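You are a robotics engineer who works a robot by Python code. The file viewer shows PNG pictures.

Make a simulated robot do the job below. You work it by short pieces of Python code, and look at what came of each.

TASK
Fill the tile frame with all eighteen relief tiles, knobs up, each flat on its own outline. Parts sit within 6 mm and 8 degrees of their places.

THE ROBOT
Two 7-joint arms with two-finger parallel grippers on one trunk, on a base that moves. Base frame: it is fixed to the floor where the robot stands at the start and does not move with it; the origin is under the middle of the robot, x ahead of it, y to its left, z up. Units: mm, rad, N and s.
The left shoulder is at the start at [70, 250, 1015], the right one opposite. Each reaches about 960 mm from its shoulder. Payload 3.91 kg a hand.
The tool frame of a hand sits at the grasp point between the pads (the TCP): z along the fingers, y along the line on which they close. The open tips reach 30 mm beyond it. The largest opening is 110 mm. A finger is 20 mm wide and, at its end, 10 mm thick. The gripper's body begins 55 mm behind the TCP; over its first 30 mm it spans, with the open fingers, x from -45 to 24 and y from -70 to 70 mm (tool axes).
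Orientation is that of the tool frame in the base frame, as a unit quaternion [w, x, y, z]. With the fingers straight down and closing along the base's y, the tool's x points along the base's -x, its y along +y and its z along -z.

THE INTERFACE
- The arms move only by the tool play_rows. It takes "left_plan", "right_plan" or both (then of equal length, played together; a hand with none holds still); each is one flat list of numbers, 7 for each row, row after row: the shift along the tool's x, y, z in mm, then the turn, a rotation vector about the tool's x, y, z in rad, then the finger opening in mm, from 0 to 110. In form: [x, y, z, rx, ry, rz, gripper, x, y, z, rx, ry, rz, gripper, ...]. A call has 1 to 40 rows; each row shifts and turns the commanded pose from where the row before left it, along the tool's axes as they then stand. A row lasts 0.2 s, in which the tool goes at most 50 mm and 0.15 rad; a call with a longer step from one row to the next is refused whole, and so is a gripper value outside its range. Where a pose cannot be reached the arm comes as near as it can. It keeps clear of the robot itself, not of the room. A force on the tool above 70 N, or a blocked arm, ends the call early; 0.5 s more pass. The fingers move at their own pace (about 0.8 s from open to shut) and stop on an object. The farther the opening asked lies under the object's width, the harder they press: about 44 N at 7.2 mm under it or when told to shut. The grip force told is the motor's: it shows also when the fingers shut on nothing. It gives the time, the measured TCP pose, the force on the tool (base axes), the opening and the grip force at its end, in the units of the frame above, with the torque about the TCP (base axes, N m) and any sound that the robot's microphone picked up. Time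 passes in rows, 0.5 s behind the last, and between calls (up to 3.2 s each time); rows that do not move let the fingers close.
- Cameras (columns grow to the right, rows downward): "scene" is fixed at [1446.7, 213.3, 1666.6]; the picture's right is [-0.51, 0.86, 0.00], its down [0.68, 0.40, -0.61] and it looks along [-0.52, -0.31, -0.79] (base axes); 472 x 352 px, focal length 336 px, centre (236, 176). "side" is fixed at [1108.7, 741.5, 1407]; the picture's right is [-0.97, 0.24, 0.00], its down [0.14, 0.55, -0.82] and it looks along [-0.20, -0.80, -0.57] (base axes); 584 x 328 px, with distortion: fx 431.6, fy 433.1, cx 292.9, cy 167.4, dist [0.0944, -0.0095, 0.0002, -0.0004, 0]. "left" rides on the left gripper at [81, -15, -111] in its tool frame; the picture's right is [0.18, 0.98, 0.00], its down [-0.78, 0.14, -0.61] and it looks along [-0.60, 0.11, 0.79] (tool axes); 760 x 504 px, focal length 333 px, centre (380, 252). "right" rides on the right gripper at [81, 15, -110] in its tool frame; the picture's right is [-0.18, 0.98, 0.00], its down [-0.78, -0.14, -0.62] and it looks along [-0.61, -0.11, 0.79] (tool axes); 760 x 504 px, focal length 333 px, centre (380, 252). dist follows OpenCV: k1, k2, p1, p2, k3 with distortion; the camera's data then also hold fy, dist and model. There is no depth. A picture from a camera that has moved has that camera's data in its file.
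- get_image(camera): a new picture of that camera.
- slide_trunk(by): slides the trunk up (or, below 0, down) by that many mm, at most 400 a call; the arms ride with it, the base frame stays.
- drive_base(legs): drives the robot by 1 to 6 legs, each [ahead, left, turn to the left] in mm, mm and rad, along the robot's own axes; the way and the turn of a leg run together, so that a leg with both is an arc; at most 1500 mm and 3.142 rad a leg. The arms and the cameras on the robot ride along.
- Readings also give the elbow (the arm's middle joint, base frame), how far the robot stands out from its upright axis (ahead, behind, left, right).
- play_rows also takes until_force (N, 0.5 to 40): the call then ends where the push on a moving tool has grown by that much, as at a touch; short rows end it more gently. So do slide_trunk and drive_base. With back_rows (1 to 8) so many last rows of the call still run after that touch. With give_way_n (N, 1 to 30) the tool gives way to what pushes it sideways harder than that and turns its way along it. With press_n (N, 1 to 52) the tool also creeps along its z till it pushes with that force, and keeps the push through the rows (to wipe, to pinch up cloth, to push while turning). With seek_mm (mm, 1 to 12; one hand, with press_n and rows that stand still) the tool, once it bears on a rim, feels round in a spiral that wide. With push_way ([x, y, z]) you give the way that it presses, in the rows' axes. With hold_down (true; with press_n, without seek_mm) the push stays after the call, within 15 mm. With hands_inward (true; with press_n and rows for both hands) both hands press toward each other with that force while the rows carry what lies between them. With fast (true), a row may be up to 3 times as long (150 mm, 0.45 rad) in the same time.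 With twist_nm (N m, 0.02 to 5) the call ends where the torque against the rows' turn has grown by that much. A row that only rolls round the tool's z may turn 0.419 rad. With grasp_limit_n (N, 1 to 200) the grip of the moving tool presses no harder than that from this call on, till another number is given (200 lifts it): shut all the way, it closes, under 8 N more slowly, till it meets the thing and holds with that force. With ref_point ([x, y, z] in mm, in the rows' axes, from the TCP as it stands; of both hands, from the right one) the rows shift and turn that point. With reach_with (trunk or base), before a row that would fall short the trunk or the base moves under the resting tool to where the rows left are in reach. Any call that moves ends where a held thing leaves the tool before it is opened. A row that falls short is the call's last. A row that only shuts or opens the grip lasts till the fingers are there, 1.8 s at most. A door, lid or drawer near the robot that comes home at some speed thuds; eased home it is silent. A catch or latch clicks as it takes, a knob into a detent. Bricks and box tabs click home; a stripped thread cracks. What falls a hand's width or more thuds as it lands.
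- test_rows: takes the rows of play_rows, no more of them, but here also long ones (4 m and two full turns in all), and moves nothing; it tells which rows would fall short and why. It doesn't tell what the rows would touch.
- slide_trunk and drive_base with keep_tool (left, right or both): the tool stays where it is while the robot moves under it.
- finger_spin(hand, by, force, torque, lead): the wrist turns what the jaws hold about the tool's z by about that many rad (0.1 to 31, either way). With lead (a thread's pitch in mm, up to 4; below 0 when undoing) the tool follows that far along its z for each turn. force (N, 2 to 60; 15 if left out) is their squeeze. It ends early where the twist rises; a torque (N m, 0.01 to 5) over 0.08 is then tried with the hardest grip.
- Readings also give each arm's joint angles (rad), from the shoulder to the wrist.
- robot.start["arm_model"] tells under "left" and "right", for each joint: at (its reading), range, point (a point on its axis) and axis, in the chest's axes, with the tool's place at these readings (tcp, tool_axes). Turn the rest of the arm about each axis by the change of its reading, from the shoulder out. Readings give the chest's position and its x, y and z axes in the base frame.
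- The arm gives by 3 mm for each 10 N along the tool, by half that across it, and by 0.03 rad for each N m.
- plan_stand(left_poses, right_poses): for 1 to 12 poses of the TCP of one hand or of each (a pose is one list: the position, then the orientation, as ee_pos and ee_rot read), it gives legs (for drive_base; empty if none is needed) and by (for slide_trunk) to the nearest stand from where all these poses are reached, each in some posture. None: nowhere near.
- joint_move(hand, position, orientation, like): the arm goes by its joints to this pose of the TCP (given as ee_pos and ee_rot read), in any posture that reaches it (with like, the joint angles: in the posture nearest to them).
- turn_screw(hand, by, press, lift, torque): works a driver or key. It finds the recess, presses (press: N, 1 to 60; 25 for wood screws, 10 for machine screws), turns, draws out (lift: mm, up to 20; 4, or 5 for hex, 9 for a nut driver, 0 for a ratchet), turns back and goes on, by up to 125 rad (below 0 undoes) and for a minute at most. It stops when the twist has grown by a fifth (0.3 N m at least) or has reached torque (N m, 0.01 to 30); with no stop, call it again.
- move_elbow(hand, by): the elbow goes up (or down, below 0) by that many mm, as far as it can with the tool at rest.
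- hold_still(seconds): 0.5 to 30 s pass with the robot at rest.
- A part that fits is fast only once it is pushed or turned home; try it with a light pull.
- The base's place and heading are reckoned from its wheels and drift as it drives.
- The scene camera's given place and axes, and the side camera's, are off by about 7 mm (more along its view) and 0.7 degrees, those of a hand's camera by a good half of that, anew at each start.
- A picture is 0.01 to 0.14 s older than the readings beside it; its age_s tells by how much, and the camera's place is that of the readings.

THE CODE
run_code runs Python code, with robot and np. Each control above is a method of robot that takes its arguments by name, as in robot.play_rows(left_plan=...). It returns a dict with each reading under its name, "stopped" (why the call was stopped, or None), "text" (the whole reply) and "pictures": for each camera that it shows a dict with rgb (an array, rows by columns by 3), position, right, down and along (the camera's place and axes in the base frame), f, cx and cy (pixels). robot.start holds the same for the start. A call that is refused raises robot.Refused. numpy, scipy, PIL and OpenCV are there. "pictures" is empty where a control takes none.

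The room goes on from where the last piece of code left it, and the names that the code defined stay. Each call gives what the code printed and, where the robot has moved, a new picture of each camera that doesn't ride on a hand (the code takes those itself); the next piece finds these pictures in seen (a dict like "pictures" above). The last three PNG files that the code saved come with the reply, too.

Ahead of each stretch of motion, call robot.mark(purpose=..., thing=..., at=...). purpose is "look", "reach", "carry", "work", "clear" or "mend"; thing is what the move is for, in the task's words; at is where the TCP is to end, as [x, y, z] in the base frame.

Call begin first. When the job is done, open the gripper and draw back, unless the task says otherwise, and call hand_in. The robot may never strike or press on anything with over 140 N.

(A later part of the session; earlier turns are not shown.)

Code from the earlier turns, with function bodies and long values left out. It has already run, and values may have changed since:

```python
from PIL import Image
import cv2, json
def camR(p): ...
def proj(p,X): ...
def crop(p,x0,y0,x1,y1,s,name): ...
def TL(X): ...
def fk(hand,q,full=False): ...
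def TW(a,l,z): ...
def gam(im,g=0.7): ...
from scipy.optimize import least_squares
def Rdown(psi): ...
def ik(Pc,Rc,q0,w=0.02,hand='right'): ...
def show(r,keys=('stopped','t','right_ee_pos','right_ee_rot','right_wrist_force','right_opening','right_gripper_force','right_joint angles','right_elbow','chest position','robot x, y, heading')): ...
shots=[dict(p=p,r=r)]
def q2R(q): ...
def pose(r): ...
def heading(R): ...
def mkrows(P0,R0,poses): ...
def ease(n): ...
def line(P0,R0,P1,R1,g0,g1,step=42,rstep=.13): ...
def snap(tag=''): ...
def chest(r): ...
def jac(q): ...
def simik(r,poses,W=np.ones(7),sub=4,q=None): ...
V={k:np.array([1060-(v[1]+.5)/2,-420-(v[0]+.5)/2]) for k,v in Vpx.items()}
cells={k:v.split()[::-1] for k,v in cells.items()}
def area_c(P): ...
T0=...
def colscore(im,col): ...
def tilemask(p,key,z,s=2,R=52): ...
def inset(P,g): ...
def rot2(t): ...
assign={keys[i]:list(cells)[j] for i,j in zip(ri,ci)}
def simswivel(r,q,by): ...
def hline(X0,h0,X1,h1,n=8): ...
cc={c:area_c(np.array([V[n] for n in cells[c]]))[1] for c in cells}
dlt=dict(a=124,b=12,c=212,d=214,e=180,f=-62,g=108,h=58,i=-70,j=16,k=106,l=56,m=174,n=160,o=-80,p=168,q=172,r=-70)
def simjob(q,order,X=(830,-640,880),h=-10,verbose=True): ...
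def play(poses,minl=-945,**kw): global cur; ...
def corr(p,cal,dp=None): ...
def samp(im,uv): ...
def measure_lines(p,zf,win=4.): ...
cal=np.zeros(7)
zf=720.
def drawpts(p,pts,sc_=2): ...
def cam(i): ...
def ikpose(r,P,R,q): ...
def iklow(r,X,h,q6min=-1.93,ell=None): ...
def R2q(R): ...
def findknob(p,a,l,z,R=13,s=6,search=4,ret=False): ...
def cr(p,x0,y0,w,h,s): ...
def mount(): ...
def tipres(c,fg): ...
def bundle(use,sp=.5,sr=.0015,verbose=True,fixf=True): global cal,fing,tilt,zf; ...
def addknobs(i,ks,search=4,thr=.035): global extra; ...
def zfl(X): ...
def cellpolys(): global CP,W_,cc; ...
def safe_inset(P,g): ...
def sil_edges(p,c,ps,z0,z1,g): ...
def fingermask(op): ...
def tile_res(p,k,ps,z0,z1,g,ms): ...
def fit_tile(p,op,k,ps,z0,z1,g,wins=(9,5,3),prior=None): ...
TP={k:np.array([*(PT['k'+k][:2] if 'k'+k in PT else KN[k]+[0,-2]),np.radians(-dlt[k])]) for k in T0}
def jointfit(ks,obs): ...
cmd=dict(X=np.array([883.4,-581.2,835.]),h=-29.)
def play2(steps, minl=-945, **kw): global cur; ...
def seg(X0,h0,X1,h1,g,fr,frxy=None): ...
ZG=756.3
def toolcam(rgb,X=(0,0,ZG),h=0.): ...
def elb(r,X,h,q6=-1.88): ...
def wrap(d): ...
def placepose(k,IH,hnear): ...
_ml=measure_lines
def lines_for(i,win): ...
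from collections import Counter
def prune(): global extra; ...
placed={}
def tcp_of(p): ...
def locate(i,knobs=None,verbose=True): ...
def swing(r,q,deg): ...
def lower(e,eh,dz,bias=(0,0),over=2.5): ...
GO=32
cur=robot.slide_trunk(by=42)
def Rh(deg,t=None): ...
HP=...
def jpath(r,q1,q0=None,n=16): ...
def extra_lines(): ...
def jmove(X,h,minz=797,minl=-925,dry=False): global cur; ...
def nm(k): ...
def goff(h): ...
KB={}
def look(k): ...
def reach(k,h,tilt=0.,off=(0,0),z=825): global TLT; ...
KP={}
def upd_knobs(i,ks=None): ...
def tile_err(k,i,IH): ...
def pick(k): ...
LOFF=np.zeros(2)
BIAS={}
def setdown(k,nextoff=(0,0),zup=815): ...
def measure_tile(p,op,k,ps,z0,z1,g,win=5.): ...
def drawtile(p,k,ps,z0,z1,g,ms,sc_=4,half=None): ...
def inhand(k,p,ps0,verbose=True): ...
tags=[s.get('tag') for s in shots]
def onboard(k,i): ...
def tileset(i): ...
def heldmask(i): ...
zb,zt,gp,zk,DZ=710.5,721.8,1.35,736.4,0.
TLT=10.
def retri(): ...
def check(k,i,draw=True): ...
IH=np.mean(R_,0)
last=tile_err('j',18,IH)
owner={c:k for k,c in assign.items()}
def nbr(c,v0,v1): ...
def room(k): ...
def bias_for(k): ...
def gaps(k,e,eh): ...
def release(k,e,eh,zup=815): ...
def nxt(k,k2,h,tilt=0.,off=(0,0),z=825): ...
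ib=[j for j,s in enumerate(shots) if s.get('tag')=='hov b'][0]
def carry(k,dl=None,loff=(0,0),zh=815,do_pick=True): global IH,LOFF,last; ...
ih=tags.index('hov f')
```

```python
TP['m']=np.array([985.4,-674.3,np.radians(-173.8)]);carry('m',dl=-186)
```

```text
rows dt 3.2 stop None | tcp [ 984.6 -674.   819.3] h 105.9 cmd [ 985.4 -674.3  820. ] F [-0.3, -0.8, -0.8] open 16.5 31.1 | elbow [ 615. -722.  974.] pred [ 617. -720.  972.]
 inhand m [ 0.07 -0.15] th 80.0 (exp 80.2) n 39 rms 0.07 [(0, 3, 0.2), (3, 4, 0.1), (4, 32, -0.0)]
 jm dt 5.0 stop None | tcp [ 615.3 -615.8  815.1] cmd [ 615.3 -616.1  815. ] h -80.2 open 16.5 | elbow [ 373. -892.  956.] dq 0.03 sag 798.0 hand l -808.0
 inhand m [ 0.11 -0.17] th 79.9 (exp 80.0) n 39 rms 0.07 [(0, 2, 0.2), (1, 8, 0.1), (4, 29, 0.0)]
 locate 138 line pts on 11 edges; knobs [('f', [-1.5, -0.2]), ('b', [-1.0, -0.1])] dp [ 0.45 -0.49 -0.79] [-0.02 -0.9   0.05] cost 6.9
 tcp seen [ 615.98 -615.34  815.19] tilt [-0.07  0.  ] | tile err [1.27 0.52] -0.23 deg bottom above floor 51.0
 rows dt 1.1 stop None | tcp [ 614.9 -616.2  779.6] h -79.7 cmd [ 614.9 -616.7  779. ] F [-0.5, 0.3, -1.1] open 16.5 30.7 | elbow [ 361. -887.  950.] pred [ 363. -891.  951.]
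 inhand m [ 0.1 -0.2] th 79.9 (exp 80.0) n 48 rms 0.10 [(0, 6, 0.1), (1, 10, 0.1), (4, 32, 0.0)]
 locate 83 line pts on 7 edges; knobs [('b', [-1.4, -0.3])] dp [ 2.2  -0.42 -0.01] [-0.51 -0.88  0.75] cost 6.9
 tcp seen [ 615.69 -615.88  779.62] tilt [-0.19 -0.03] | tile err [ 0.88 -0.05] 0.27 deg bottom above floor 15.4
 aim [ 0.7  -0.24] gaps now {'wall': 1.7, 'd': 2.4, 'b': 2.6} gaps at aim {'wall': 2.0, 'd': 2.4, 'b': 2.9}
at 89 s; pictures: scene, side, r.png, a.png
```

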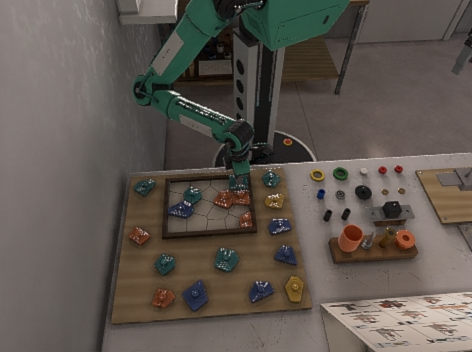

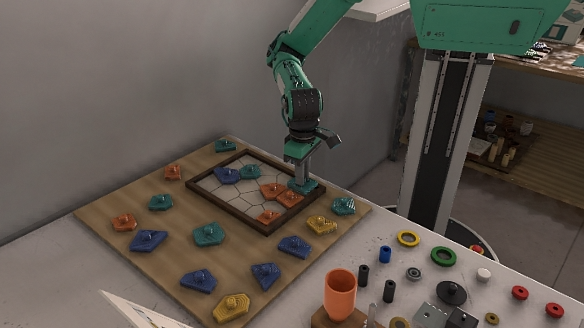

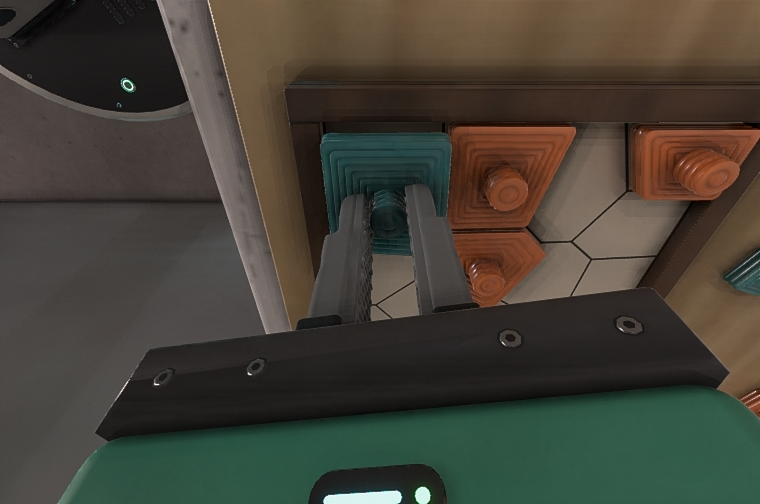

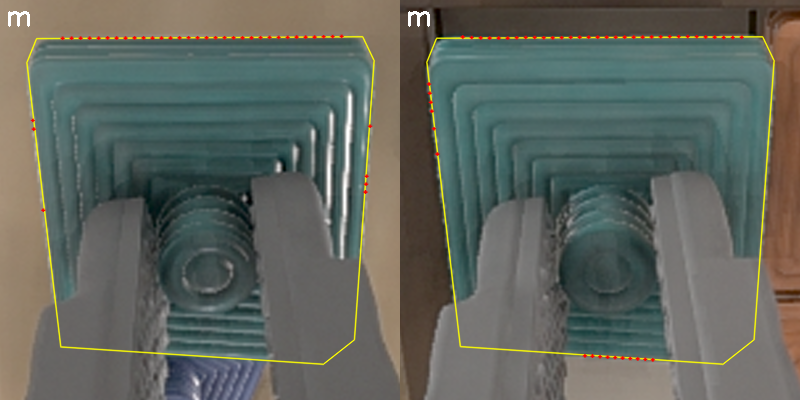

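```python
def heldhull(i):
    sh=shots[i];fm=fingermask(sh['r']['right_opening']);t=(sh.get('tag') or ' ').split(' ')
    if t[0] in('held','place','low','down'):
        pc=toolcam(None);Q=inset(CP[assign[t[1]]],gp-1.5)@rot2(IH[2]).T+IH[:2]
        u=np.r_[proj(pc,TW(Q[:,0],Q[:,1],np.full(len(Q),zb))),proj(pc,TW(Q[:,0],Q[:,1],np.full(len(Q),zt)))]
        m=np.zeros_like(fm);cv2.fillConvexPoly(m,cv2.convexHull(u.round().astype(np.int32)),1);fm=fm|cv2.dilate(m,np.ones((7,7),np.uint8))
    return fm
def nb_edges(i,p,fm,win):
    out=[];op=shots[i]['r']['right_opening'];im=p['rgb'].astype(np.float32);cur_k=(shots[i].get('tag') or ' ').split(' ')[1]
    for k,ps in placed.items():
        X=TW(*ps[:2],zf+10);u=proj(p,X)[0];v=X-p['position']
        if v@p['along']<50 or not(-40<u[0]<800 and -60<u[1]<330) or np.hypot(v[0],v[1])>1.2*abs(v[2]):continue
        c=assign[k];vs=cells[c];free=[j for j in range(len(vs)) if (lambda c2:c2 is not None and owner[c2] not in placed)(nbr(c,vs[j],vs[(j+1)%len(vs)]))]
        if not free:continue
        E=sil_edges(p,c,ps,zf,zf+zt-zb,gp)
        ms=[m for m in measure_tile(p,op,k,ps,zf,zf+zt-zb,gp,win) if m[0] in free and E[m[0]][2]>zf+1 and not fm[int(m[1][1]),int(m[1][0])]]
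        if len(ms)>=5:out.append((k,ms))
    return out
def locate(i,knobs=None,verbose=True):
    sh=shots[i];sh['dp']=np.zeros(6);fm=heldhull(i);kb=[]
    for it,win in enumerate((5,2.5)):
        p=cam(i);Ls=[(e,u) for e,u in _ml(p,zf,win) if not fm[int(u[1]),int(u[0])]]
        Ls=[(e,u) for e,u in Ls if not any(e[0] in cells[assign[k]] and e[1] in cells[assign[k]] for k in placed)]
        nb=nb_edges(i,p,fm,win+1.5)
        if it==0 and knobs:
            for k,X0 in knobs.items():
                u=proj(p,TW(*X0))[0];v=TW(*X0)-p['position']
                if v@p['along']<50 or not(25<u[0]<735 and 20<u[1]<300) or fm[int(u[1])-8:int(u[1])+8,int(u[0])-8:int(u[0])+8].any():continue
                if np.hypot(v[0],v[1])>1.1*abs(v[2]):continue
                X,s_,r_=findknob(p,*X0,R=11,search=3)
                if s_>.035:kb.append((k,X0,proj(p,TW(*X))[0]))
        cnt=Counter(e for e,u in Ls)
        if Ls:
            Wa=np.array([TW(*V[e[0]],zf) for e,u in Ls]);Wb=np.array([TW(*V[e[1]],zf) for e,u in Ls]);U_=np.array([u for e,u in Ls]);w=np.array([min(1,(4/cnt[e])**.5) for e,u in Ls])
        nw=[np.array([1/max(8,Counter(m[0] for m in ms)[m[0]])**.5 for m in ms]) for k,ms in nb]
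        def f(dp):
            p=corr(sh['p'],cal,dp);res=[dp[:3]/.7,dp[3:]/.0012]
            if Ls:
                n=np.cross((Wa-p['position'])@camR(p).T,(Wb-p['position'])@camR(p).T);n/=np.linalg.norm(n[:,:2],axis=1,keepdims=True)
                res.append((n[:,0]*(U_[:,0]-380)+n[:,1]*(U_[:,1]-252)+n[:,2]*p['f'])*w/.25)
            for k,X0,u in kb:res.append((proj(p,TW(*X0))[0]-u)/.9)
            for (k,ms),w_ in zip(nb,nw):res.append(np.clip(tile_res(p,k,placed[k],zf,zf+zt-zb,gp,ms),-2,2)*w_/.45)
            return np.concatenate(res)
        s=least_squares(f,sh['dp'],loss='cauchy',f_scale=2. if it else 6.,x_scale=[1,1,1,.002,.002,.002]);sh['dp']=s.x
    sh['lines']=Ls
    if verbose:
        p=cam(i);nbs=[]
        for k,ms in nb:
            r_=tile_res(p,k,placed[k],zf,zf+zt-zb,gp,ms);ei=np.array([m[0] for m in ms]);nbs+=['%s%d:%.1f'%(k,e,np.median(r_[ei==e])) for e in np.unique(ei) if (ei==e).sum()>3]
        print(' locate',len(Ls),'/',len(cnt),'knobs',' '.join('%s:%.1f,%.1f'%(k,*(proj(p,TW(*X0))[0]-u)) for k,X0,u in kb),'edges',' '.join(nbs),'dp',s.x[:3].round(1))
for i in(len(shots)-2,len(shots)-1):locate(i,KP);tile_err('m',i,IH)
nxt('m','c',-98,10.,(0,15))
```

```text
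locate 136 / 11 knobs f:-1.6,-0.1 b:-1.0,-0.1 edges f1:0.4 b2:0.4 d5:0.4 dp [ 0.4 -0.5 -0.7]
 tcp seen [ 615.96 -615.32  815.25] tilt [-0.07  0.01] | tile err [1.24 0.54] -0.23 deg bottom above floor 51.0
 locate 83 / 7 knobs b:-1.4,-0.3 edges f1:0.2 b2:0.4 d5:0.5 dp [ 2.2 -0.4  0. ]
 tcp seen [ 615.66 -615.88  779.65] tilt [-0.19 -0.02] | tile err [ 0.86 -0.03] 0.27 deg bottom above floor 15.4
 rows dt 1.8 stop stopped in row 6 (right hand): the force on the tool changed by as much as was asked; the commanded pose now lies on the row's line, as far along as the tool got | tcp [ 615.1 -616.3  764.4] h -79.7 cmd [ 614.7 -616.9  761.1] F [0.5, 1.4, 0.2] open 16.5 30.7 | elbow [ 361. -888.  950.] pred [ 358. -887.  947.]
 locate 65 / 6 knobs b:-1.0,-0.5 edges f1:0.2 b2:0.2 d5:0.4 dp [ 1.6 -0.5 -0.1]
 tcp seen [ 614.62 -616.39  764.99] tilt [-0.14 -0.02] | tile err [-0.15 -0.54] 0.34 deg bottom above floor 0.8
 rows dt 1.6 stop None | tcp [ 614.9 -616.6  814.2] h -79.7 cmd [ 615.1 -616.3  815. ] F [0.2, 0.2, 0.0] open 31.4 0.0 | elbow [ 368. -895.  952.] pred [ 372. -896.  956.]
 locate 136 / 9 knobs f:-1.6,-0.4 b:-0.1,-0.2 edges f1:0.4 b2:0.4 d5:0.5 dp [ 0.6 -1.2 -1.2]
 placed m off [-0.08 -3.71] 0.3 deg n 82 rms 1.49 knob off [ 0.32 -1.11] 0.052
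  !! fit after release differs
 jm dt 1.8 stop None | tcp [ 783.9 -921.7  824.1] cmd [ 783.1 -922.   825. ] h -98.0 open 31.4 | elbow [ 418. -912.  987.] dq 0.02 sag 805.0 hand l -964.0
 look c [ 782.16 -939.75] th -215.9 n 90 rms 0.40 knob [ 781.73 -939.4 ] 0.056 knob in tile [ 0.55 -0.03] [(0, 30, 0.2), (1, 19, -0.7), (2, 20, 0.2), (3, 21, -0.2)]
at 94 s; pictures: scene, side, r.png, a.png
```

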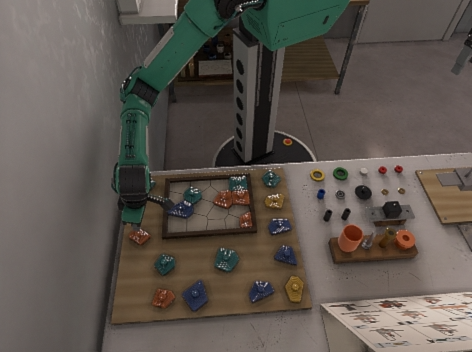

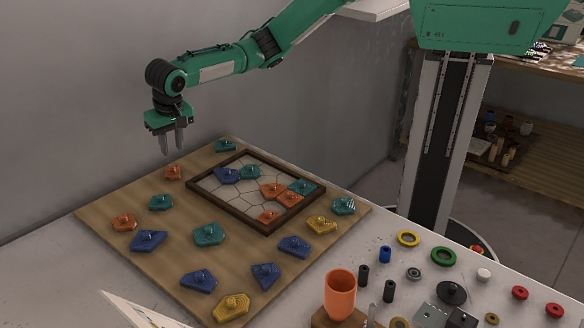

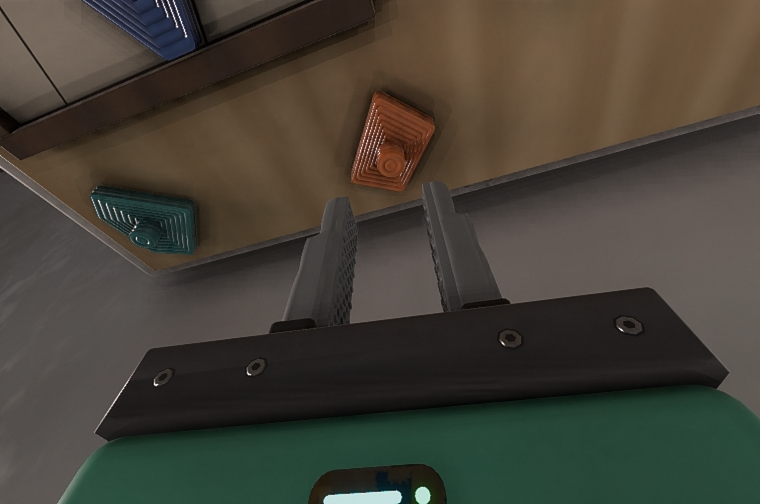

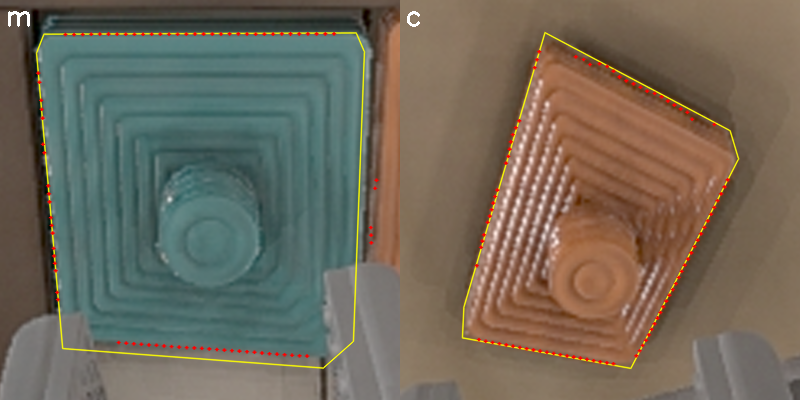

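```python
def check(k,i):
    op=shots[i]['r']['right_opening'];z0,z1=zf,zf+zt-zb;p=cam(i);p0_=placed[k].copy();ps=p0_.copy();c=assign[k];vs=cells[c]
    free=[j for j in range(len(vs)) if (lambda c2:c2 is not None and owner[c2] not in placed)(nbr(c,vs[j],vs[(j+1)%len(vs)]))]
    for w in(5,4):
        E=sil_edges(p,c,ps,z0,z1,gp);ms=[m for m in measure_tile(p,op,k,ps,z0,z1,gp,w) if E[m[0]][2]>z0+1]
        cn=Counter(m[0] for m in ms);wt=np.array([(1 if m[0] in free else .5)/max(8,cn[m[0]])**.5/.4 for m in ms])
        ps=least_squares(lambda x:np.r_[np.clip(tile_res(p,k,x,z0,z1,gp+(-.3 if T0[k][2]=='O' else 0),ms),-3,3)*wt,(x-p0_)/[.5,.5,.007]],ps,loss='soft_l1',x_scale=[1,1,.02]).x
    X,s_,r_=findknob(p,*ps[:2],zk+z0-zb,search=4)
    print(' placed',k,'off',ps[:2]-cc[c],'%.1f deg'%np.degrees(ps[2]),'n',len(ms),'knob off',X[:2]-cc[c],round(s_,3))
    return ps,X,s_,drawtile(p,k,ps,z0,z1,gp,ms)
def release(k,e,eh,zup=815):
    X=cmd['X'];h=cmd['h'];Xu=np.r_[X[:2],zup]
    robot.mark(purpose='clear',thing=nm(k),at=[float(x) for x in TW(*Xu)])
    play2([(X,h,GO)]+seg(X,h,Xu,h,GO,[.12,.45,.85,1]),minl=-955)
    snap('rel '+k);i=len(shots)-1;locate(i,KP);placed[k]=np.r_[cc[assign[k]]+e,np.radians(eh)]
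    ps,X,s_,im=check(k,i);placed[k]=ps;upd_knobs(i);return im
tags=[s.get('tag') for s in shots];placed['m']=check('m',tags.index('rel m'))[0]
carry('c',loff=(0,20))
```

```text
placed m off [ 0.3  -1.12] 0.4 deg n 54 knob off [ 0.3  -1.12] 0.052
 rows dt 3.0 stop None | tcp [ 781.8 -915.3  820.8] h -97.9 cmd [ 782.7 -915.6  820. ] F [-0.2, -0.3, -0.4] open 16.8 32.1 | elbow [ 416. -914.  980.] pred [ 417. -915.  980.]
 inhand c [ 8.28 -0.22] th -116.9 (exp -117.9) n 41 rms 0.15 [(0, 2, 0.2), (1, 21, -0.1), (2, 10, 0.1), (3, 8, -0.2)]
 jm dt 4.3 stop None | tcp [ 769.  -707.6  816.4] cmd [ 767.9 -706.6  815. ] h 116.9 open 16.8 | elbow [ 443. -890.  963.] dq 0.03 sag 812.0 hand l -956.0
 inhand c [ 8.24 -0.27] th -117.1 (exp -116.9) n 49 rms 0.13 [(1, 23, -0.1), (2, 21, 0.1), (3, 5, -0.2)]
 locate 145 / 11 knobs  edges j0:0.2 dp [ 0.1 -1.6 -1.1]
 tcp seen [ 768.91 -706.73  814.99] tilt [-0.25  0.11] | tile err [ 0.64 -0.07] -0.03 deg bottom above floor 50.8
 rows dt 1.1 stop None | tcp [ 767.2 -707.3  778.3] h 116.9 cmd [ 767.2 -706.5  779.2] F [-0.5, 0.1, -0.9] open 16.8 31.9 | elbow [ 439. -882.  958.] pred [ 438. -881.  956.]
 inhand c [ 8.18 -0.23] th -117.1 (exp -117.0) n 50 rms 0.14 [(1, 21, -0.1), (2, 21, 0.1), (3, 8, -0.2)]
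 locate 127 / 9 knobs  edges j0:0.1 dp [-0.9 -1.3  0.2]
 tcp seen [ 767.96 -707.77  778.68] tilt [-0.27  0.11] | tile err [-0.33 -1.1 ] -0.09 deg bottom above floor 14.5
 aim [-0.24  0.01] gaps now {'wall': 2.0} gaps at aim {'wall': 2.0}
at 102 s; pictures: scene, side, r.png, a.png
```

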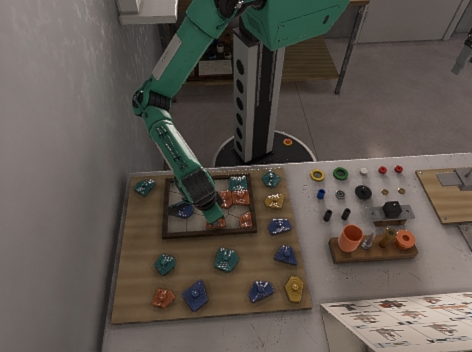

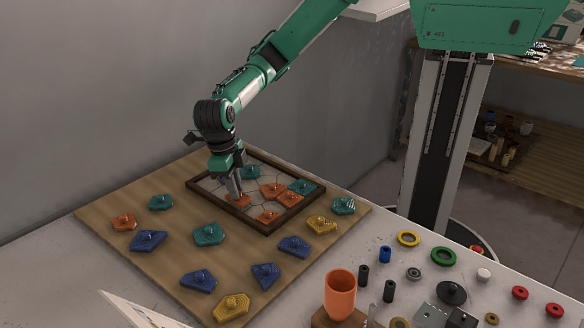

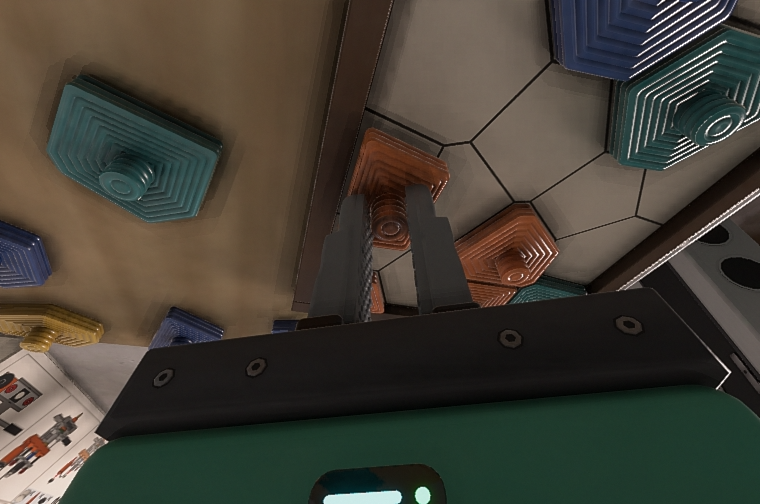

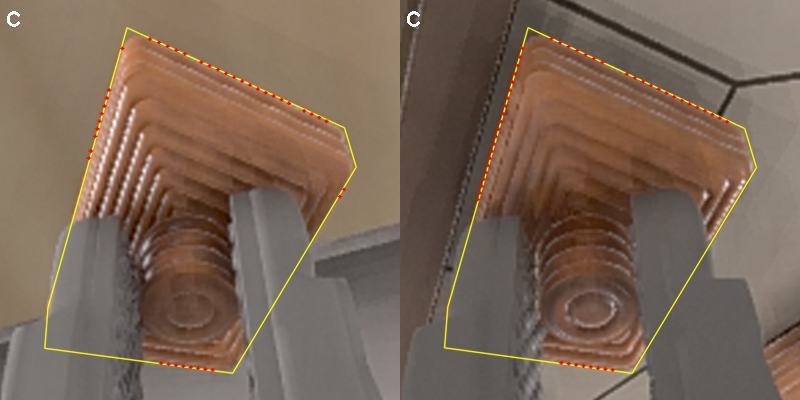

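```python
nxt('c','n',110)
```

```text
rows dt 1.9 stop stopped in row 6 (right hand): the force on the tool changed by as much as was asked; the commanded pose now lies on the row's line, as far along as the tool got | tcp [ 766.7 -706.2  765.5] h 116.9 cmd [ 767.1 -705.8  762.2] F [-1.5, 0.5, -0.2] open 16.8 32.4 | elbow [ 437. -880.  958.] pred [ 438. -878.  954.]
 locate 115 / 8 knobs  edges  dp [ 0.6 -1.9 -0.4]
 tcp seen [ 767.47 -705.57  764.55] tilt [-0.31  0.13] | tile err [-0.85  1.11] -0.08 deg bottom above floor 0.4
 rows dt 1.6 stop None | tcp [ 767.8 -707.   814. ] h 116.8 cmd [ 766.7 -706.2  815. ] F [-0.3, -0.1, -0.2] open 31.6 0.0 | elbow [ 444. -894.  969.] pred [ 445. -890.  967.]
 locate 141 / 11 knobs  edges j0:0.2 dp [-0.5 -1.4 -0.9]
 placed c off [-0.75  0.79] -0.1 deg n 24 knob off [-1.75  1.39] 0.043
 jm dt 2.5 stop None | tcp [ 982.9 -584.3  824.6] cmd [ 983.1 -584.2  825. ] h 110.2 open 31.6 | elbow [ 627. -688.  973.] dq 0.03 sag 794.0 hand l -860.0
 look n [ 986.36 -582.84] th -160.1 n 108 rms 0.47 knob [ 984.88 -583.61] 0.048 knob in tile [1.66 0.22] [(0, 42, 0.2), (1, 10, -0.9), (2, 22, 0.3), (3, 24, 0.2), (4, 10, -0.8)]
at 108 s; pictures: scene, side, r.png, a.png
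```

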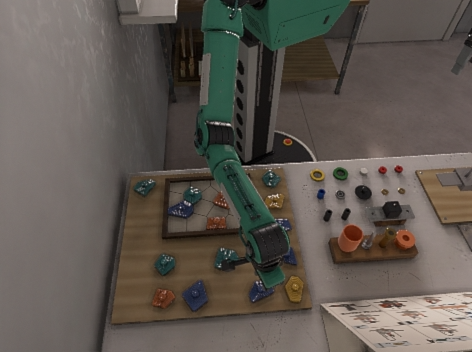

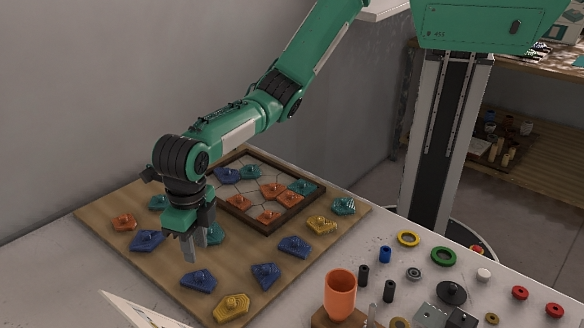

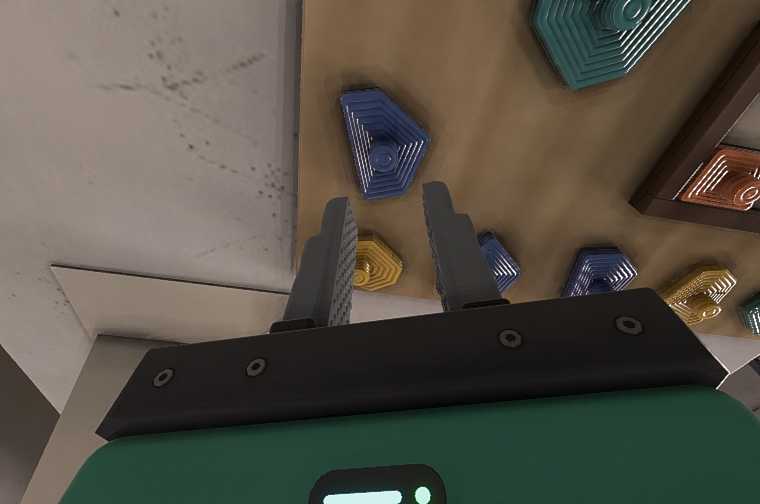

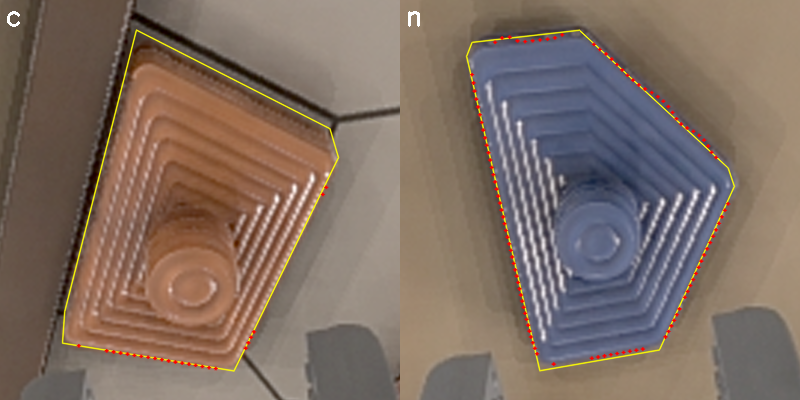

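```python
pa=shots[-1]['p'];pb=robot.get_image(camera='right')['pictures']['right']
print(pb['position']-pa['position'],pa['age_s'],pb['age_s'])
ga,gb=[cv2.cvtColor(x['rgb'][:170,100:700],cv2.COLOR_RGB2GRAY).astype(np.float32) for x in(pa,pb)]
print(cv2.phaseCorrelate(ga,gb))
for i,s in enumerate(shots):
    t=s.get('tag') or ''
    if t.split(' ')[0] in('place','low','down','rel') and i>10:
        P,R=tcp_of(cam(i));P2,R2=tcp_of(corr(s['p'],cal));print(t,'seen',TL(P)[0].round(1),'seen-camreading',TL(P-P2)[0].round(1),'seen-tcpreading',TL(P-pose(s['r'])[0])[0].round(1),'chest',np.round(TL(s['r']['chest position'])[0],1))
```

```text
[0. 0. 0.] 0.032 0.032
((0.0019354011522523251, 0.0025815189322457854), 0.9944004601725825)
place f seen [ 759.6 -601.2  815.3] seen-camreading [ 0.6 -0.2 -0.8] seen-tcpreading [-1.2  1.1  0. ] chest [ 180.4 -431.1 1255.2]
low f seen [ 760.3 -602.1  777.9] seen-camreading [ 0.5 -0.4  0.9] seen-tcpreading [ 0.1  1.4 -0.1] chest [ 180.6 -431.1 1255.2]
down f seen [ 760.9 -602.1  764. ] seen-camreading [ 0.6 -0.5  0. ] seen-tcpreading [-0.4  2.4 -0.1] chest [ 180.3 -431.  1255.2]
rel f seen [ 761.1 -602.4  815.3] seen-camreading [-0.7  0.7  0.8] seen-tcpreading [-0.6  1.   0.6] chest [ 180.4 -431.1 1255.2]
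place j seen [ 648.3 -768.1  814.7] seen-camreading [ 1.2 -1.  -0.2] seen-tcpreading [ 1.1  2.2 -0.6] chest [ 180.3 -431.2 1254.8]
low j seen [ 648.4 -767.8  778.6] seen-camreading [ 0.2 -0.2  0.2] seen-tcpreading [ 0.4  0.6 -0.8] chest [ 180.2 -431.2 1254.8]
down j seen [ 648.5 -769.7  763.4] seen-camreading [0.2 0.4 1.6] seen-tcpreading [1.1 1.3 0.8] chest [ 180.1 -431.1 1254.8]
rel j seen [ 647.2 -770.   815.7] seen-camreading [ 1.7 -1.   0.9] seen-tcpreading [-0.2  0.3 -0.9] chest [ 180.2 -431.2 1254.8]
place b seen [ 668.7 -606.1  815.3] seen-camreading [ 1.1 -0.4  0.4] seen-tcpreading [-0.8  1.3  0.5] chest [ 181.  -430.8 1254.1]
low b seen [ 668.4 -607.9  778. ] seen-camreading [ 1.2 -0.6 -0.7] seen-tcpreading [ 0.   0.2 -0.2] chest [ 180.9 -430.7 1254.2]
down b seen [ 669.9 -606.3  764.3] seen-camreading [ 0.   0.  -1.1] seen-tcpreading [1.1 1.3 0.9] chest [ 180.9 -430.7 1254.1]
rel b seen [ 669.4 -606.6  815.7] seen-camreading [ 1.4  0.1 -1.2] seen-tcpreading [0.3 1.4 0.9] chest [ 180.9 -430.8 1254.1]
place d seen [ 675.6 -674.4  815.1] seen-camreading [-0.4 -1.  -0.7] seen-tcpreading [ 0.1 -0.5 -0.6] chest [ 180.  -430.8 1254. ]
low d seen [ 675.1 -674.1  779.4] seen-camreading [-0.4 -1.6 -1. ] seen-tcpreading [ 0.7  0.2 -1.1] chest [ 180.2 -430.8 1254.1]
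down d seen [ 675.7 -674.   763.8] seen-camreading [-1.8 -1.1  0.3] seen-tcpreading [ 0.6 -0.4 -0.4] chest [ 180.  -430.7 1254. ]
rel d seen [ 675.7 -674.8  815.1] seen-camreading [-0.6 -1.7 -0.5] seen-tcpreading [ 2.  -0.8  0.1] chest [ 180.1 -430.9 1254.1]
place m seen [ 616.  -615.3  815.2] seen-camreading [ 0.1 -0.7 -0.7] seen-tcpreading [0.6 0.5 0.1] chest [ 179.9 -431.8 1254.1]
low m seen [ 615.7 -615.9  779.6] seen-camreading [ 1.6 -1.7  0.1] seen-tcpreading [0.8 0.3 0. ] chest [ 180.  -431.9 1254.1]
down m seen [ 614.6 -616.4  765. ] seen-camreading [ 1.  -1.4 -0.1] seen-tcpreading [-0.5 -0.1  0.6] chest [ 179.9 -431.8 1254.4]
rel m seen [ 615.1 -615.9  814.2] seen-camreading [-0.2 -1.4 -1.1] seen-tcpreading [ 0.2  0.7 -0. ] chest [ 179.9 -431.8 1254.4]
place c seen [ 768.9 -706.7  815. ] seen-camreading [-0.8 -1.3 -1.1] seen-tcpreading [-0.1  0.9 -1.4] chest [ 180.6 -431.3 1254.2]
low c seen [ 768.  -707.8  778.7] seen-camreading [-1.5 -0.4  0.3] seen-tcpreading [ 0.8 -0.5  0.4] chest [ 180.5 -431.3 1254.2]
down c seen [ 767.5 -705.6  764.5] seen-camreading [-0.6 -1.8 -0.4] seen-tcpreading [ 0.7  0.7 -1. ] chest [ 180.4 -431.2 1254.2]
rel c seen [ 767.4 -707.4  813.4] seen-camreading [-1.3 -0.8 -0.8] seen-tcpreading [-0.4 -0.4 -0.6] chest [ 180.6 -431.3 1254.2]
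at 108 s; pictures: none, as the robot has not moved
```

```python
tags=[s.get('tag') for s in shots]
def edist(P):
    E=np.roll(P,-1,0)-P;E=E/np.linalg.norm(E,axis=1,keepdims=True);return (np.c_[E[:,1],-E[:,0]]*P).sum(1)
_inset=inset
AB=[0,gp]
def inset(P,g): return _inset(P,g-gp+AB[0]*edist(np.array(P))+AB[1])
ob=[]
for k,t in(('h','hov h'),('f','hov f'),('g','hov f'),('e','hov f'),('j','hov j'),('b','hov b'),('a','hov b'),('c','hov b'),('d','hov d'),('c','hov c'),('n','hov n'),('i','hov h'),('p','over2'),('g','hov m')):
    i=tags.index(t);ps,ms,e=fit_tile(cam(i),32,k,TP[k],zb,zt,gp,wins=(8,5,4));ob.append((k,i,ms,ps))
def f(x):
    AB[:]=x[:2];return np.concatenate([tile_res(cam(i),k,x[4+3*j:7+3*j],zb+x[2],zt+x[3],gp,ms) for j,(k,i,ms,ps) in enumerate(ob)]+[x[2:4]*2])
x0=np.r_[0,gp,0,0,np.concatenate([o[3] for o in ob])];print(np.median(np.abs(f(x0))))
s=least_squares(f,x0,loss='cauchy',f_scale=.25,x_scale='jac');print(s.x[:4].round(3).tolist(),np.median(np.abs(s.fun)));AB[:]=s.x[:2]
```

```text
0.14994966644954832
[0.033, 0.408, 0.646, 0.034] 0.0964736411984557
at 108 s; pictures: none, as the robot has not moved
```

```python
AB[:]=[.034,.38];look('n');TP['n'][:2]=(TP['n'][:2]*2+KB['n'])/3;carry('n',dl=-200)
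```

```text
look n [ 986.23 -582.88] th -160.2 n 109 rms 0.35 knob [ 984.76 -583.64] 0.048 knob in tile [1.64 0.22] [(0, 42, 0.1), (1, 10, -0.8), (2, 22, 0.1), (3, 24, -0.1), (4, 11, -0.5)]
 rows dt 3.1 stop None | tcp [ 986.6 -581.7  820.6] h 110.2 cmd [ 985.7 -583.1  820. ] F [-0.1, 0.1, -0.6] open 16.8 32.7 | elbow [ 628. -684.  978.] pred [ 630. -684.  975.]
 inhand n [ 0.36 -0.17] th 89.6 (exp 89.8) n 53 rms 0.05 [(0, 15, 0.0), (1, 3, 0.1), (3, 24, 0.0), (4, 11, 0.0)]
Traceback (most recent call last):
  File "code54", line 1, in <module>
    AB[:]=[.034,.38];look('n');TP['n'][:2]=(TP['n'][:2]*2+KB['n'])/3;carry('n',dl=-200)
                                                                     ~~~~~^^^^^^^^^^^^^
  File "code46", line 11, in carry
    jmove((*(XY+b),zh),hp);p=snap('place '+k);i=len(shots)-1
    ~~~~~^^^^^^^^^^^^^^^^^
  File "code34", line 19, in jmove
    if dry or jp[:,5].min()<minl or jp[:,2].min()<minz or jp[:,6].min()<830 or jp[:,7].min()<-985: raise RuntimeError('path %s\n%s'%(q,jp.round()))
                                                                                                   ^^^^^^^^^^^^^^^^^^^^^^^^^^^^^^^^^^^^^^^^^^^^^^^^
RuntimeError: path [-0.61  0.5   0.46  2.23  0.66 -1.74  1.98]
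[[ 986. -584.  823.    0.  631. -686.  977. -716.]
 [ 963. -592.  806.    1.  609. -698.  959. -724.]
 [ 940. -602.  791.    2.  587. -711.  943. -733.]
 [ 915. -612.  779.    3.  563. -724.  930. -741.]
 [ 890. -624.  769.    3.  538. -737.  919. -743.]
 [ 865. -637.  762.    4.  513. -751.  911. -739.]
 [ 839. -650.  757.    4.  487. -765.  905. -736.]
 [ 812. -663.  755.    4.  461. -779.  901. -751.]
 [ 786. -676.  755.    4.  435. -793.  900. -761.]
 [ 759. -689.  757.    4.  409. -808.  901. -777.]
 [ 733. -702.  762.    4.  383. -822.  905. -789.]
 [ 706. -714.  769.    3.  357. -835.  912. -796.]
 [ 680. -724.  779.    2.  332. -849.  920. -798.]
 [ 654. -734.  790.    2.  308. -862.  931. -805.]
 [ 629. -742.  803.    1.  285. -875.  945. -810.]
 [ 604. -749.  817.    0.  263. -887.  960. -814.]]
at 111 s; pictures: scene, side, r.png
```

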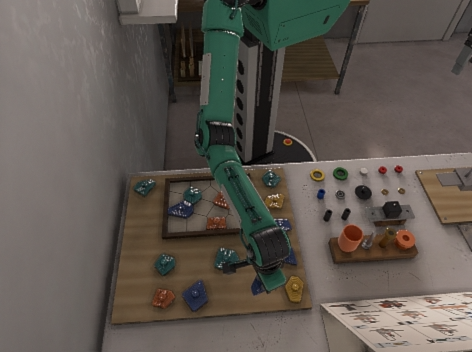

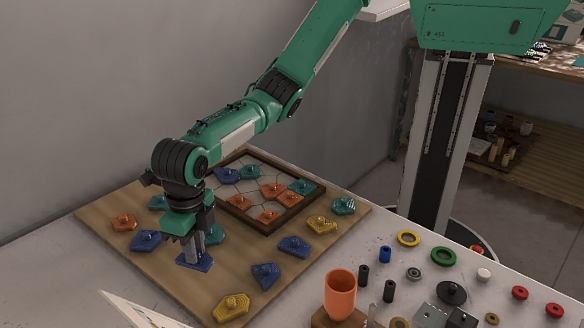

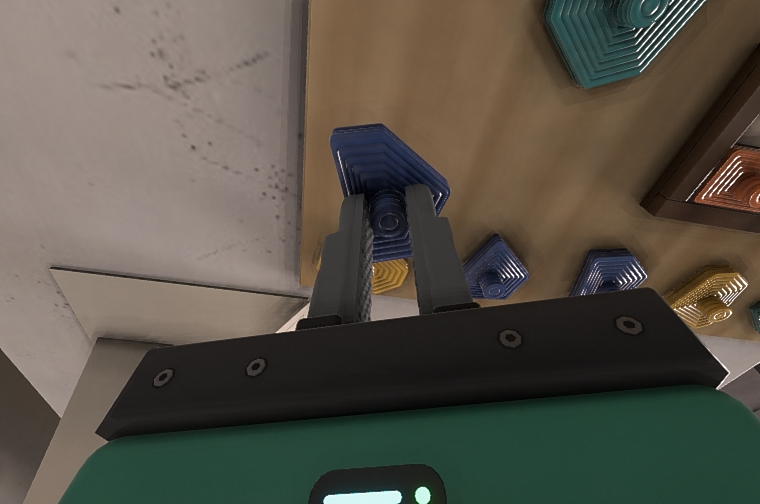

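```python
def travel_steps(X1,h1,g,arch=8):
    X0=cmd['X'];h0=cmd['h'];X1=np.array(X1,float)
    for n in range(2,41):
        s=ease(n);m=np.diff(np.r_[0,s]).max()
        if m*np.linalg.norm(X1-X0)<=42 and m*abs(np.radians(h1-h0))<=.147:break
    return [(X0+(X1-X0)*t+[0,0,arch*np.sin(np.pi*t)],h0+(h1-h0)*t,g) for t in s]
XY,hp=placepose('n',IH,-90);st=travel_steps((*XY,815),hp,10)
for yaw in(1,0):
    o=simik(cur,[(TW(*X),Rh(cmd['h']+yaw*(h-cmd['h'])),g) for X,h,g in st],sub=3)
    for q,el,e in o[::5]+o[-1:]:print(q,el.round(),round(e,1))
print(len(st),robot.test_rows(right_plan=mkrows(TW(*cmd['X']),Rh(cmd['h']),[(TW(*X),Rh(h),g) for X,h,g in st]))['text'])
```

```text
[ 0.62  0.45 -0.08  1.1   0.41 -1.73 -1.57] [ 626. -689.  972.] 0.0
[ 0.39  0.38  0.15  1.44  0.3  -1.89 -0.94] [ 555. -698.  919.] 0.0
[ 0.22  0.22  0.39  1.72  0.13 -2.01 -0.4 ] [ 483. -671.  880.] 0.0
[-0.03  0.31  0.39  1.94  0.33 -2.01  0.43] [ 410. -744.  876.] 0.0
[-0.22  0.22  0.53  2.12  0.33 -2.01  1.05] [ 328. -745.  872.] 0.0
[-0.29  0.02  0.72  2.23  0.23 -2.01  1.41] [ 266. -691.  867.] 0.0
[-0.29  0.02  0.72  2.23  0.23 -2.01  1.41] [ 266. -691.  867.] 0.0
[ 0.62  0.45 -0.09  1.1   0.42 -1.73 -1.61] [ 626. -691.  973.] 0.0
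[ 0.38  0.5   0.    1.44  0.48 -1.84 -1.55] [ 563. -741.  936.] 0.0
[ 0.14  0.53  0.12  1.72  0.53 -1.89 -1.51] [ 495. -785.  916.] 0.0
[-0.11  0.53  0.25  1.94  0.57 -1.9  -1.5 ] [ 419. -822.  911.] 0.0
[-0.36  0.49  0.38  2.12  0.6  -1.87 -1.53] [ 335. -849.  920.] 0.0
[-0.57  0.42  0.49  2.23  0.61 -1.79 -1.58] [ 257. -861.  941.] 0.0
[-0.57  0.42  0.49  2.23  0.61 -1.79 -1.58] [ 257. -861.  941.] 0.0
26 every row is in reach
at 111 s; pictures: scene, side
```

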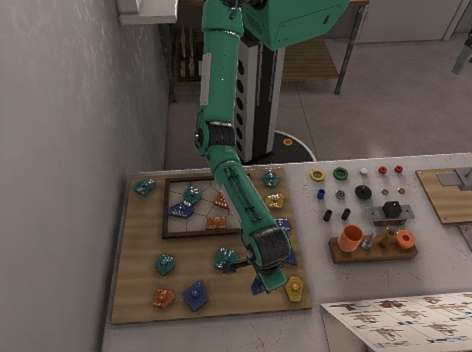

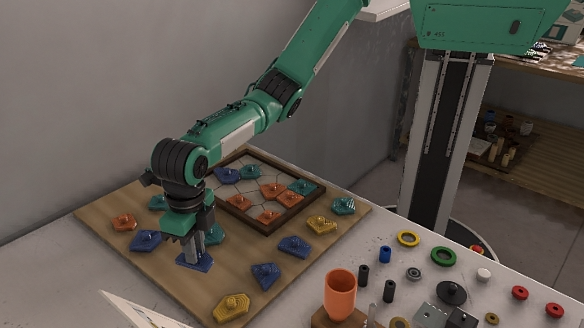

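```python
def go(X,h,g,minz=797):
    # straight rows when they keep the elbow clear, else a joint move
    st=travel_steps(X,h,g);ok=True
    for yaw in(1,0):
        o=simik(cur,[(TW(*X_),Rh(cmd['h']+yaw*(h_-cmd['h'])),g) for X_,h_,g_ in st],sub=3)
        if min(x[1][1] for x in o)<-905 or max(x[2] for x in o)>1 or max(x[1][2] for x in o)>1040:ok=False
    hl=min(TL(TW(*X_)+HP@Rh(h_).T)[:,1].min() for X_,h_,g_ in st)
    if ok and hl>-985 and abs(np.degrees(np.arccos(-pose(cur)[1][2,2]+1e-9 if -pose(cur)[1][2,2]<1-1e-9 else 1))-TLT)<2:
        play2(st)
        if cur['stopped']:raise RuntimeError('stopped')
    else: jmove(X,h,minz=minz)
def carry(k,dl=None,loff=(0,0),zh=815,do_pick=True):
    global IH,LOFF,last
    LOFF=np.array(loff,float);h0=cmd['h']
    if do_pick: pick(k);snap('held '+k)
    exp=np.array([.7-(rot2(-np.radians(h0))@goff(h0))[0],-.15,np.radians(wrap(np.degrees(TP[k][2])-h0))])
    IH,im1,n,e=inhand(k,shots[-1]['p'],exp)
    if n<12 or e>.8 or abs(IH[2]-exp[2])>.2: Image.fromarray(im1).save('a.png');raise RuntimeError('in-hand fit')
    XY,hp=placepose(k,IH,h0+(dlt[k] if dl is None else dl));b=bias_for(k)
    robot.mark(purpose='carry',thing=nm(k),at=[float(x) for x in TW(*XY,ZG+zf-zb)])
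    go((*(XY+b),zh),hp,10);p=snap('place '+k);i=len(shots)-1
    IHb,im2,n2,e2=inhand(k,p,IH)
    if n2>=15 and e2<.5: IH=(IH*n+IHb*n2)/(n+n2)
    locate(i,KP);e,eh,dz=tile_err(k,i,IH)
    if np.abs(e).max()>4 or abs(eh)>3: raise RuntimeError('large offset')
    X1=np.r_[cmd['X'][:2]-(e-b)*.8,cmd['X'][2]-dz+15];ep=e-(e-b)*.8;ehp=eh*.2
    play2(seg(cmd['X'],cmd['h'],X1,cmd['h']-eh*.8,10,[.35,.8,1],[.6,1,1]))
    p=snap('low '+k);i=len(shots)-1;IHc,im3,n3,e3=inhand(k,p,IH);locate(i,KP);e,eh,dz=tile_err(k,i,IH)
    last=(.55*e+.45*ep,.55*eh+.45*ehp,dz);print(' aim',b,'gaps now',gaps(k,e,eh),'gaps at aim',gaps(k,b,0))
    Image.fromarray(np.hstack([im1,im3])).save('a.png')
carry('n',dl=-200,do_pick=False);print(cur['right_joint angles'])
```

```text
inhand n [ 0.36 -0.17] th 89.6 (exp 89.8) n 53 rms 0.05 [(0, 15, 0.0), (1, 3, 0.1), (3, 24, 0.0), (4, 11, 0.0)]
 rows dt 5.5 stop None | tcp [ 603.8 -747.4  814.5] h -89.5 cmd [ 604.4 -747.   815. ] F [-0.4, -0.3, 0.2] open 16.8 32.5 | elbow [ 262. -687.  869.] pred [ 265. -692.  868.]
 inhand n [ 0.35 -0.17] th 89.7 (exp 89.6) n 50 rms 0.08 [(0, 15, 0.0), (1, 10, 0.1), (3, 15, -0.0), (4, 10, 0.0)]
 locate 132 / 8 knobs h:-1.5,-1.7 edges h2:0.6 h4:-0.2 h5:0.3 d5:0.6 c1:0.1 dp [-0.2 -0.5 -1.1]
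 tcp seen [ 604.68 -746.87  815.05] tilt [0.21 0.13] | tile err [-0.17  0.82] 0.03 deg bottom above floor 50.8
 rows dt 1.2 stop None | tcp [ 602.5 -746.5  779.8] h -89.4 cmd [ 604.  -747.3  779.2] F [-0.4, 0.0, -0.8] open 16.8 33.4 | elbow [ 251. -678.  870.] pred [ 253. -682.  870.]
 inhand n [ 0.29 -0.17] th 89.8 (exp 89.7) n 58 rms 0.12 [(0, 15, 0.1), (1, 10, 0.2), (3, 22, 0.0), (4, 11, 0.1)]
 locate 103 / 6 knobs  edges h2:0.6 h4:-0.3 d5:0.5 c1:-0.2 dp [ 1.4 -1.2 -0.4]
 tcp seen [ 603.73 -746.36  779.35] tilt [0.17 0.1 ] | tile err [-1.14  1.31] 0.27 deg bottom above floor 15.1
 aim [-0.62  0.54] gaps now {'wall': 0.4, 'j': 1.9} gaps at aim {'wall': 1.1, 'j': 1.1}
[-0.311, -0.017, 0.703, 2.157, 0.201, -1.895, 1.381]
at 118 s; pictures: scene, side, r.png, a.png
```

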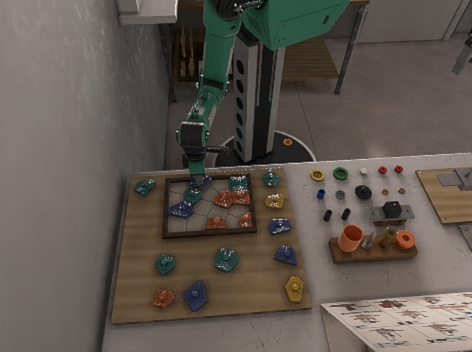

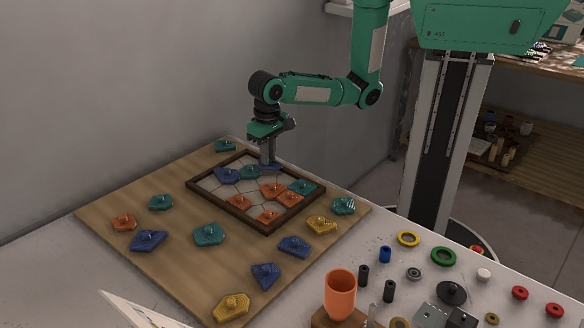

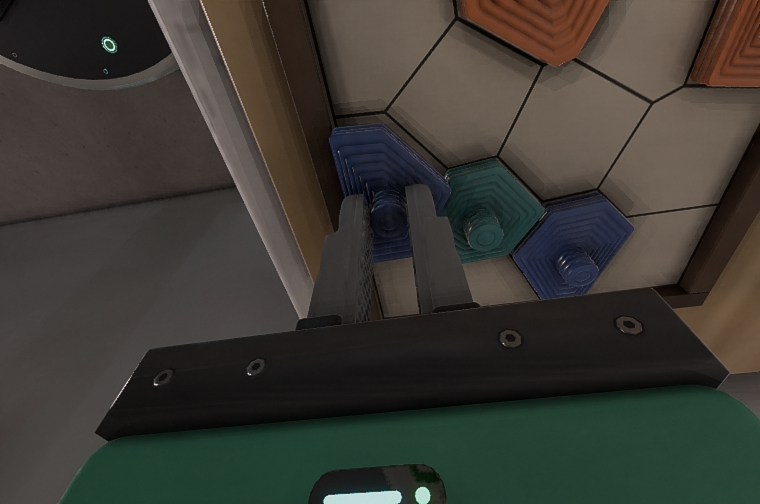

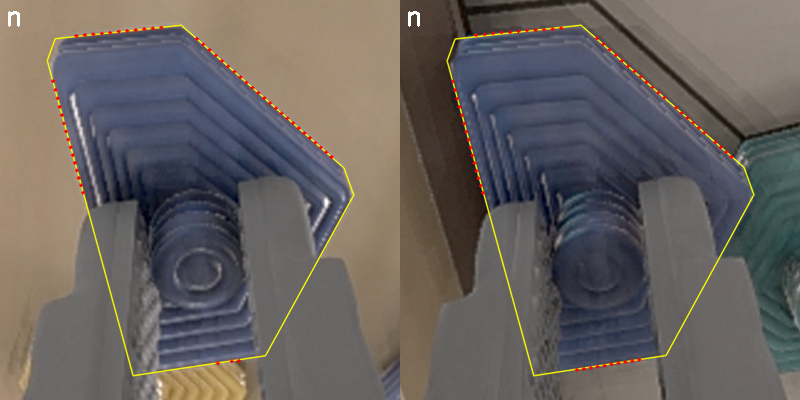

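```python
def gaplist(k,e,eh=0):
    c=assign[k];out=[]
    for n,X,dd,w,ty in room(k):
        if ty is None:continue
        g1=AB[1]+AB[0]*(n@X)
        if ty=='wall':g=g1+.3
        else:g=g1+AB[1]+AB[0]*abs(n@(X+cc[c]-cc[assign[ty]]))+dd
        out.append((ty,g-n@(e+np.radians(eh)*np.array([-X[1],X[0]]))))
    return out
def gaps(k,e,eh):
    g={}
    for ty,v in gaplist(k,e,eh):g[ty]=round(min(g.get(ty,9),float(v)),1)
    return g
def entry_for(k):
    b=bias_for(k);best=None
    for dx in np.arange(-3,3.01,.25):
        for dy in np.arange(-3,3.01,.25):
            d=np.hypot(dx,dy)
            if d>3:continue
            g=np.array([v for ty,v in gaplist(k,b+[dx,dy])]+[9.]);s_=np.exp(-(np.maximum(g,0)/1.1)**2).sum()+(-np.minimum(g,0)).sum()+.02*d
            if best is None or s_<best[0]:best=(s_,b+[dx,dy])
    return best[1]
def setdown(k,zup=815):
    e,eh,dz=last;over=2.5;b=bias_for(k);en=entry_for(k);print(' entry',en,gaps(k,en,0))
    X0=cmd['X'].copy();h1=cmd['h']-eh;at=lambda t,hgt:(np.r_[X0[:2]-e+t,X0[2]-dz+hgt],h1,10)
    play2([at(en,dz-1.3),at(en,11.5),at(en,7.5),at(en*.4+b*.6,4.5),at(b,2),at(b,-over)],until_force=4,minl=-955)
    return finish(k,zup)
def finish(k,zup=815):
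    snap('down '+k);i=len(shots)-1;locate(i,KP);e,eh,dz=tile_err(k,i,IH);print(' gaps',gaps(k,e,eh))
    if dz>2.2 or np.abs(e-bias_for(k)).max()>1.7:
        crop(shots[-1]['p'],260,80,520,280,4,'a.png');raise RuntimeError('not seated')
    return release(k,e,eh,zup)
BIAS['n']=np.array([.3,-.1])
nxt('n','a',-90,10.,(0,15))
```

```text
entry [0.43 3.19] {'wall': 1.8, 'j': 1.4}
 rows dt 2.0 stop stopped in row 6 (right hand): the force on the tool changed by as much as was asked; the commanded pose now lies on the row's line, as far along as the tool got | tcp [ 604.1 -746.9  764.9] h -89.7 cmd [ 604.6 -747.8  761.5] F [-0.9, 0.3, -0.2] open 16.8 32.4 | elbow [ 251. -676.  870.] pred [ 250. -679.  870.]
 locate 93 / 6 knobs  edges d5:0.5 dp [ 0.7 -0.4  0.3]
 tcp seen [ 604.78 -746.06  764.77] tilt [ 0.06 -0.04] | tile err [-0.19  1.5 ] -0.02 deg bottom above floor 0.6
 gaps {'wall': 1.2, 'j': 1.1}
 rows dt 1.8 stop None | tcp [ 605.3 -747.6  814.5] h -89.8 cmd [ 604.1 -746.9  815. ] F [-0.7, 1.0, 0.1] open 31.4 0.0 | elbow [ 266. -683.  867.] pred [ 265. -685.  867.]
 locate 106 / 7 knobs h:-1.7,-2.0 edges h4:-0.1 d5:0.5 c1:-0.1 dp [2.  0.1 0.4]
 placed n off [-0.24  0.89] -0.0 deg n 71 knob off [-0.24  1.09] 0.061
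 jm dt 1.6 stop None | tcp [ 593.9 -922.4  825.7] cmd [ 593.  -921.8  825. ] h -90.2 open 31.4 | elbow [ 223. -888.  979.] dq 0.03 sag 811.0 hand l -960.0
 look a [ 591.53 -939.89] th -122.8 n 107 rms 0.30 knob [ 590.98 -939.85] 0.058 knob in tile [ 0.26 -0.49] [(0, 38, 0.3), (2, 25, 0.5), (3, 17, 0.2), (4, 27, 0.2)]
at 123 s; pictures: scene, side, r.png, a.png
```

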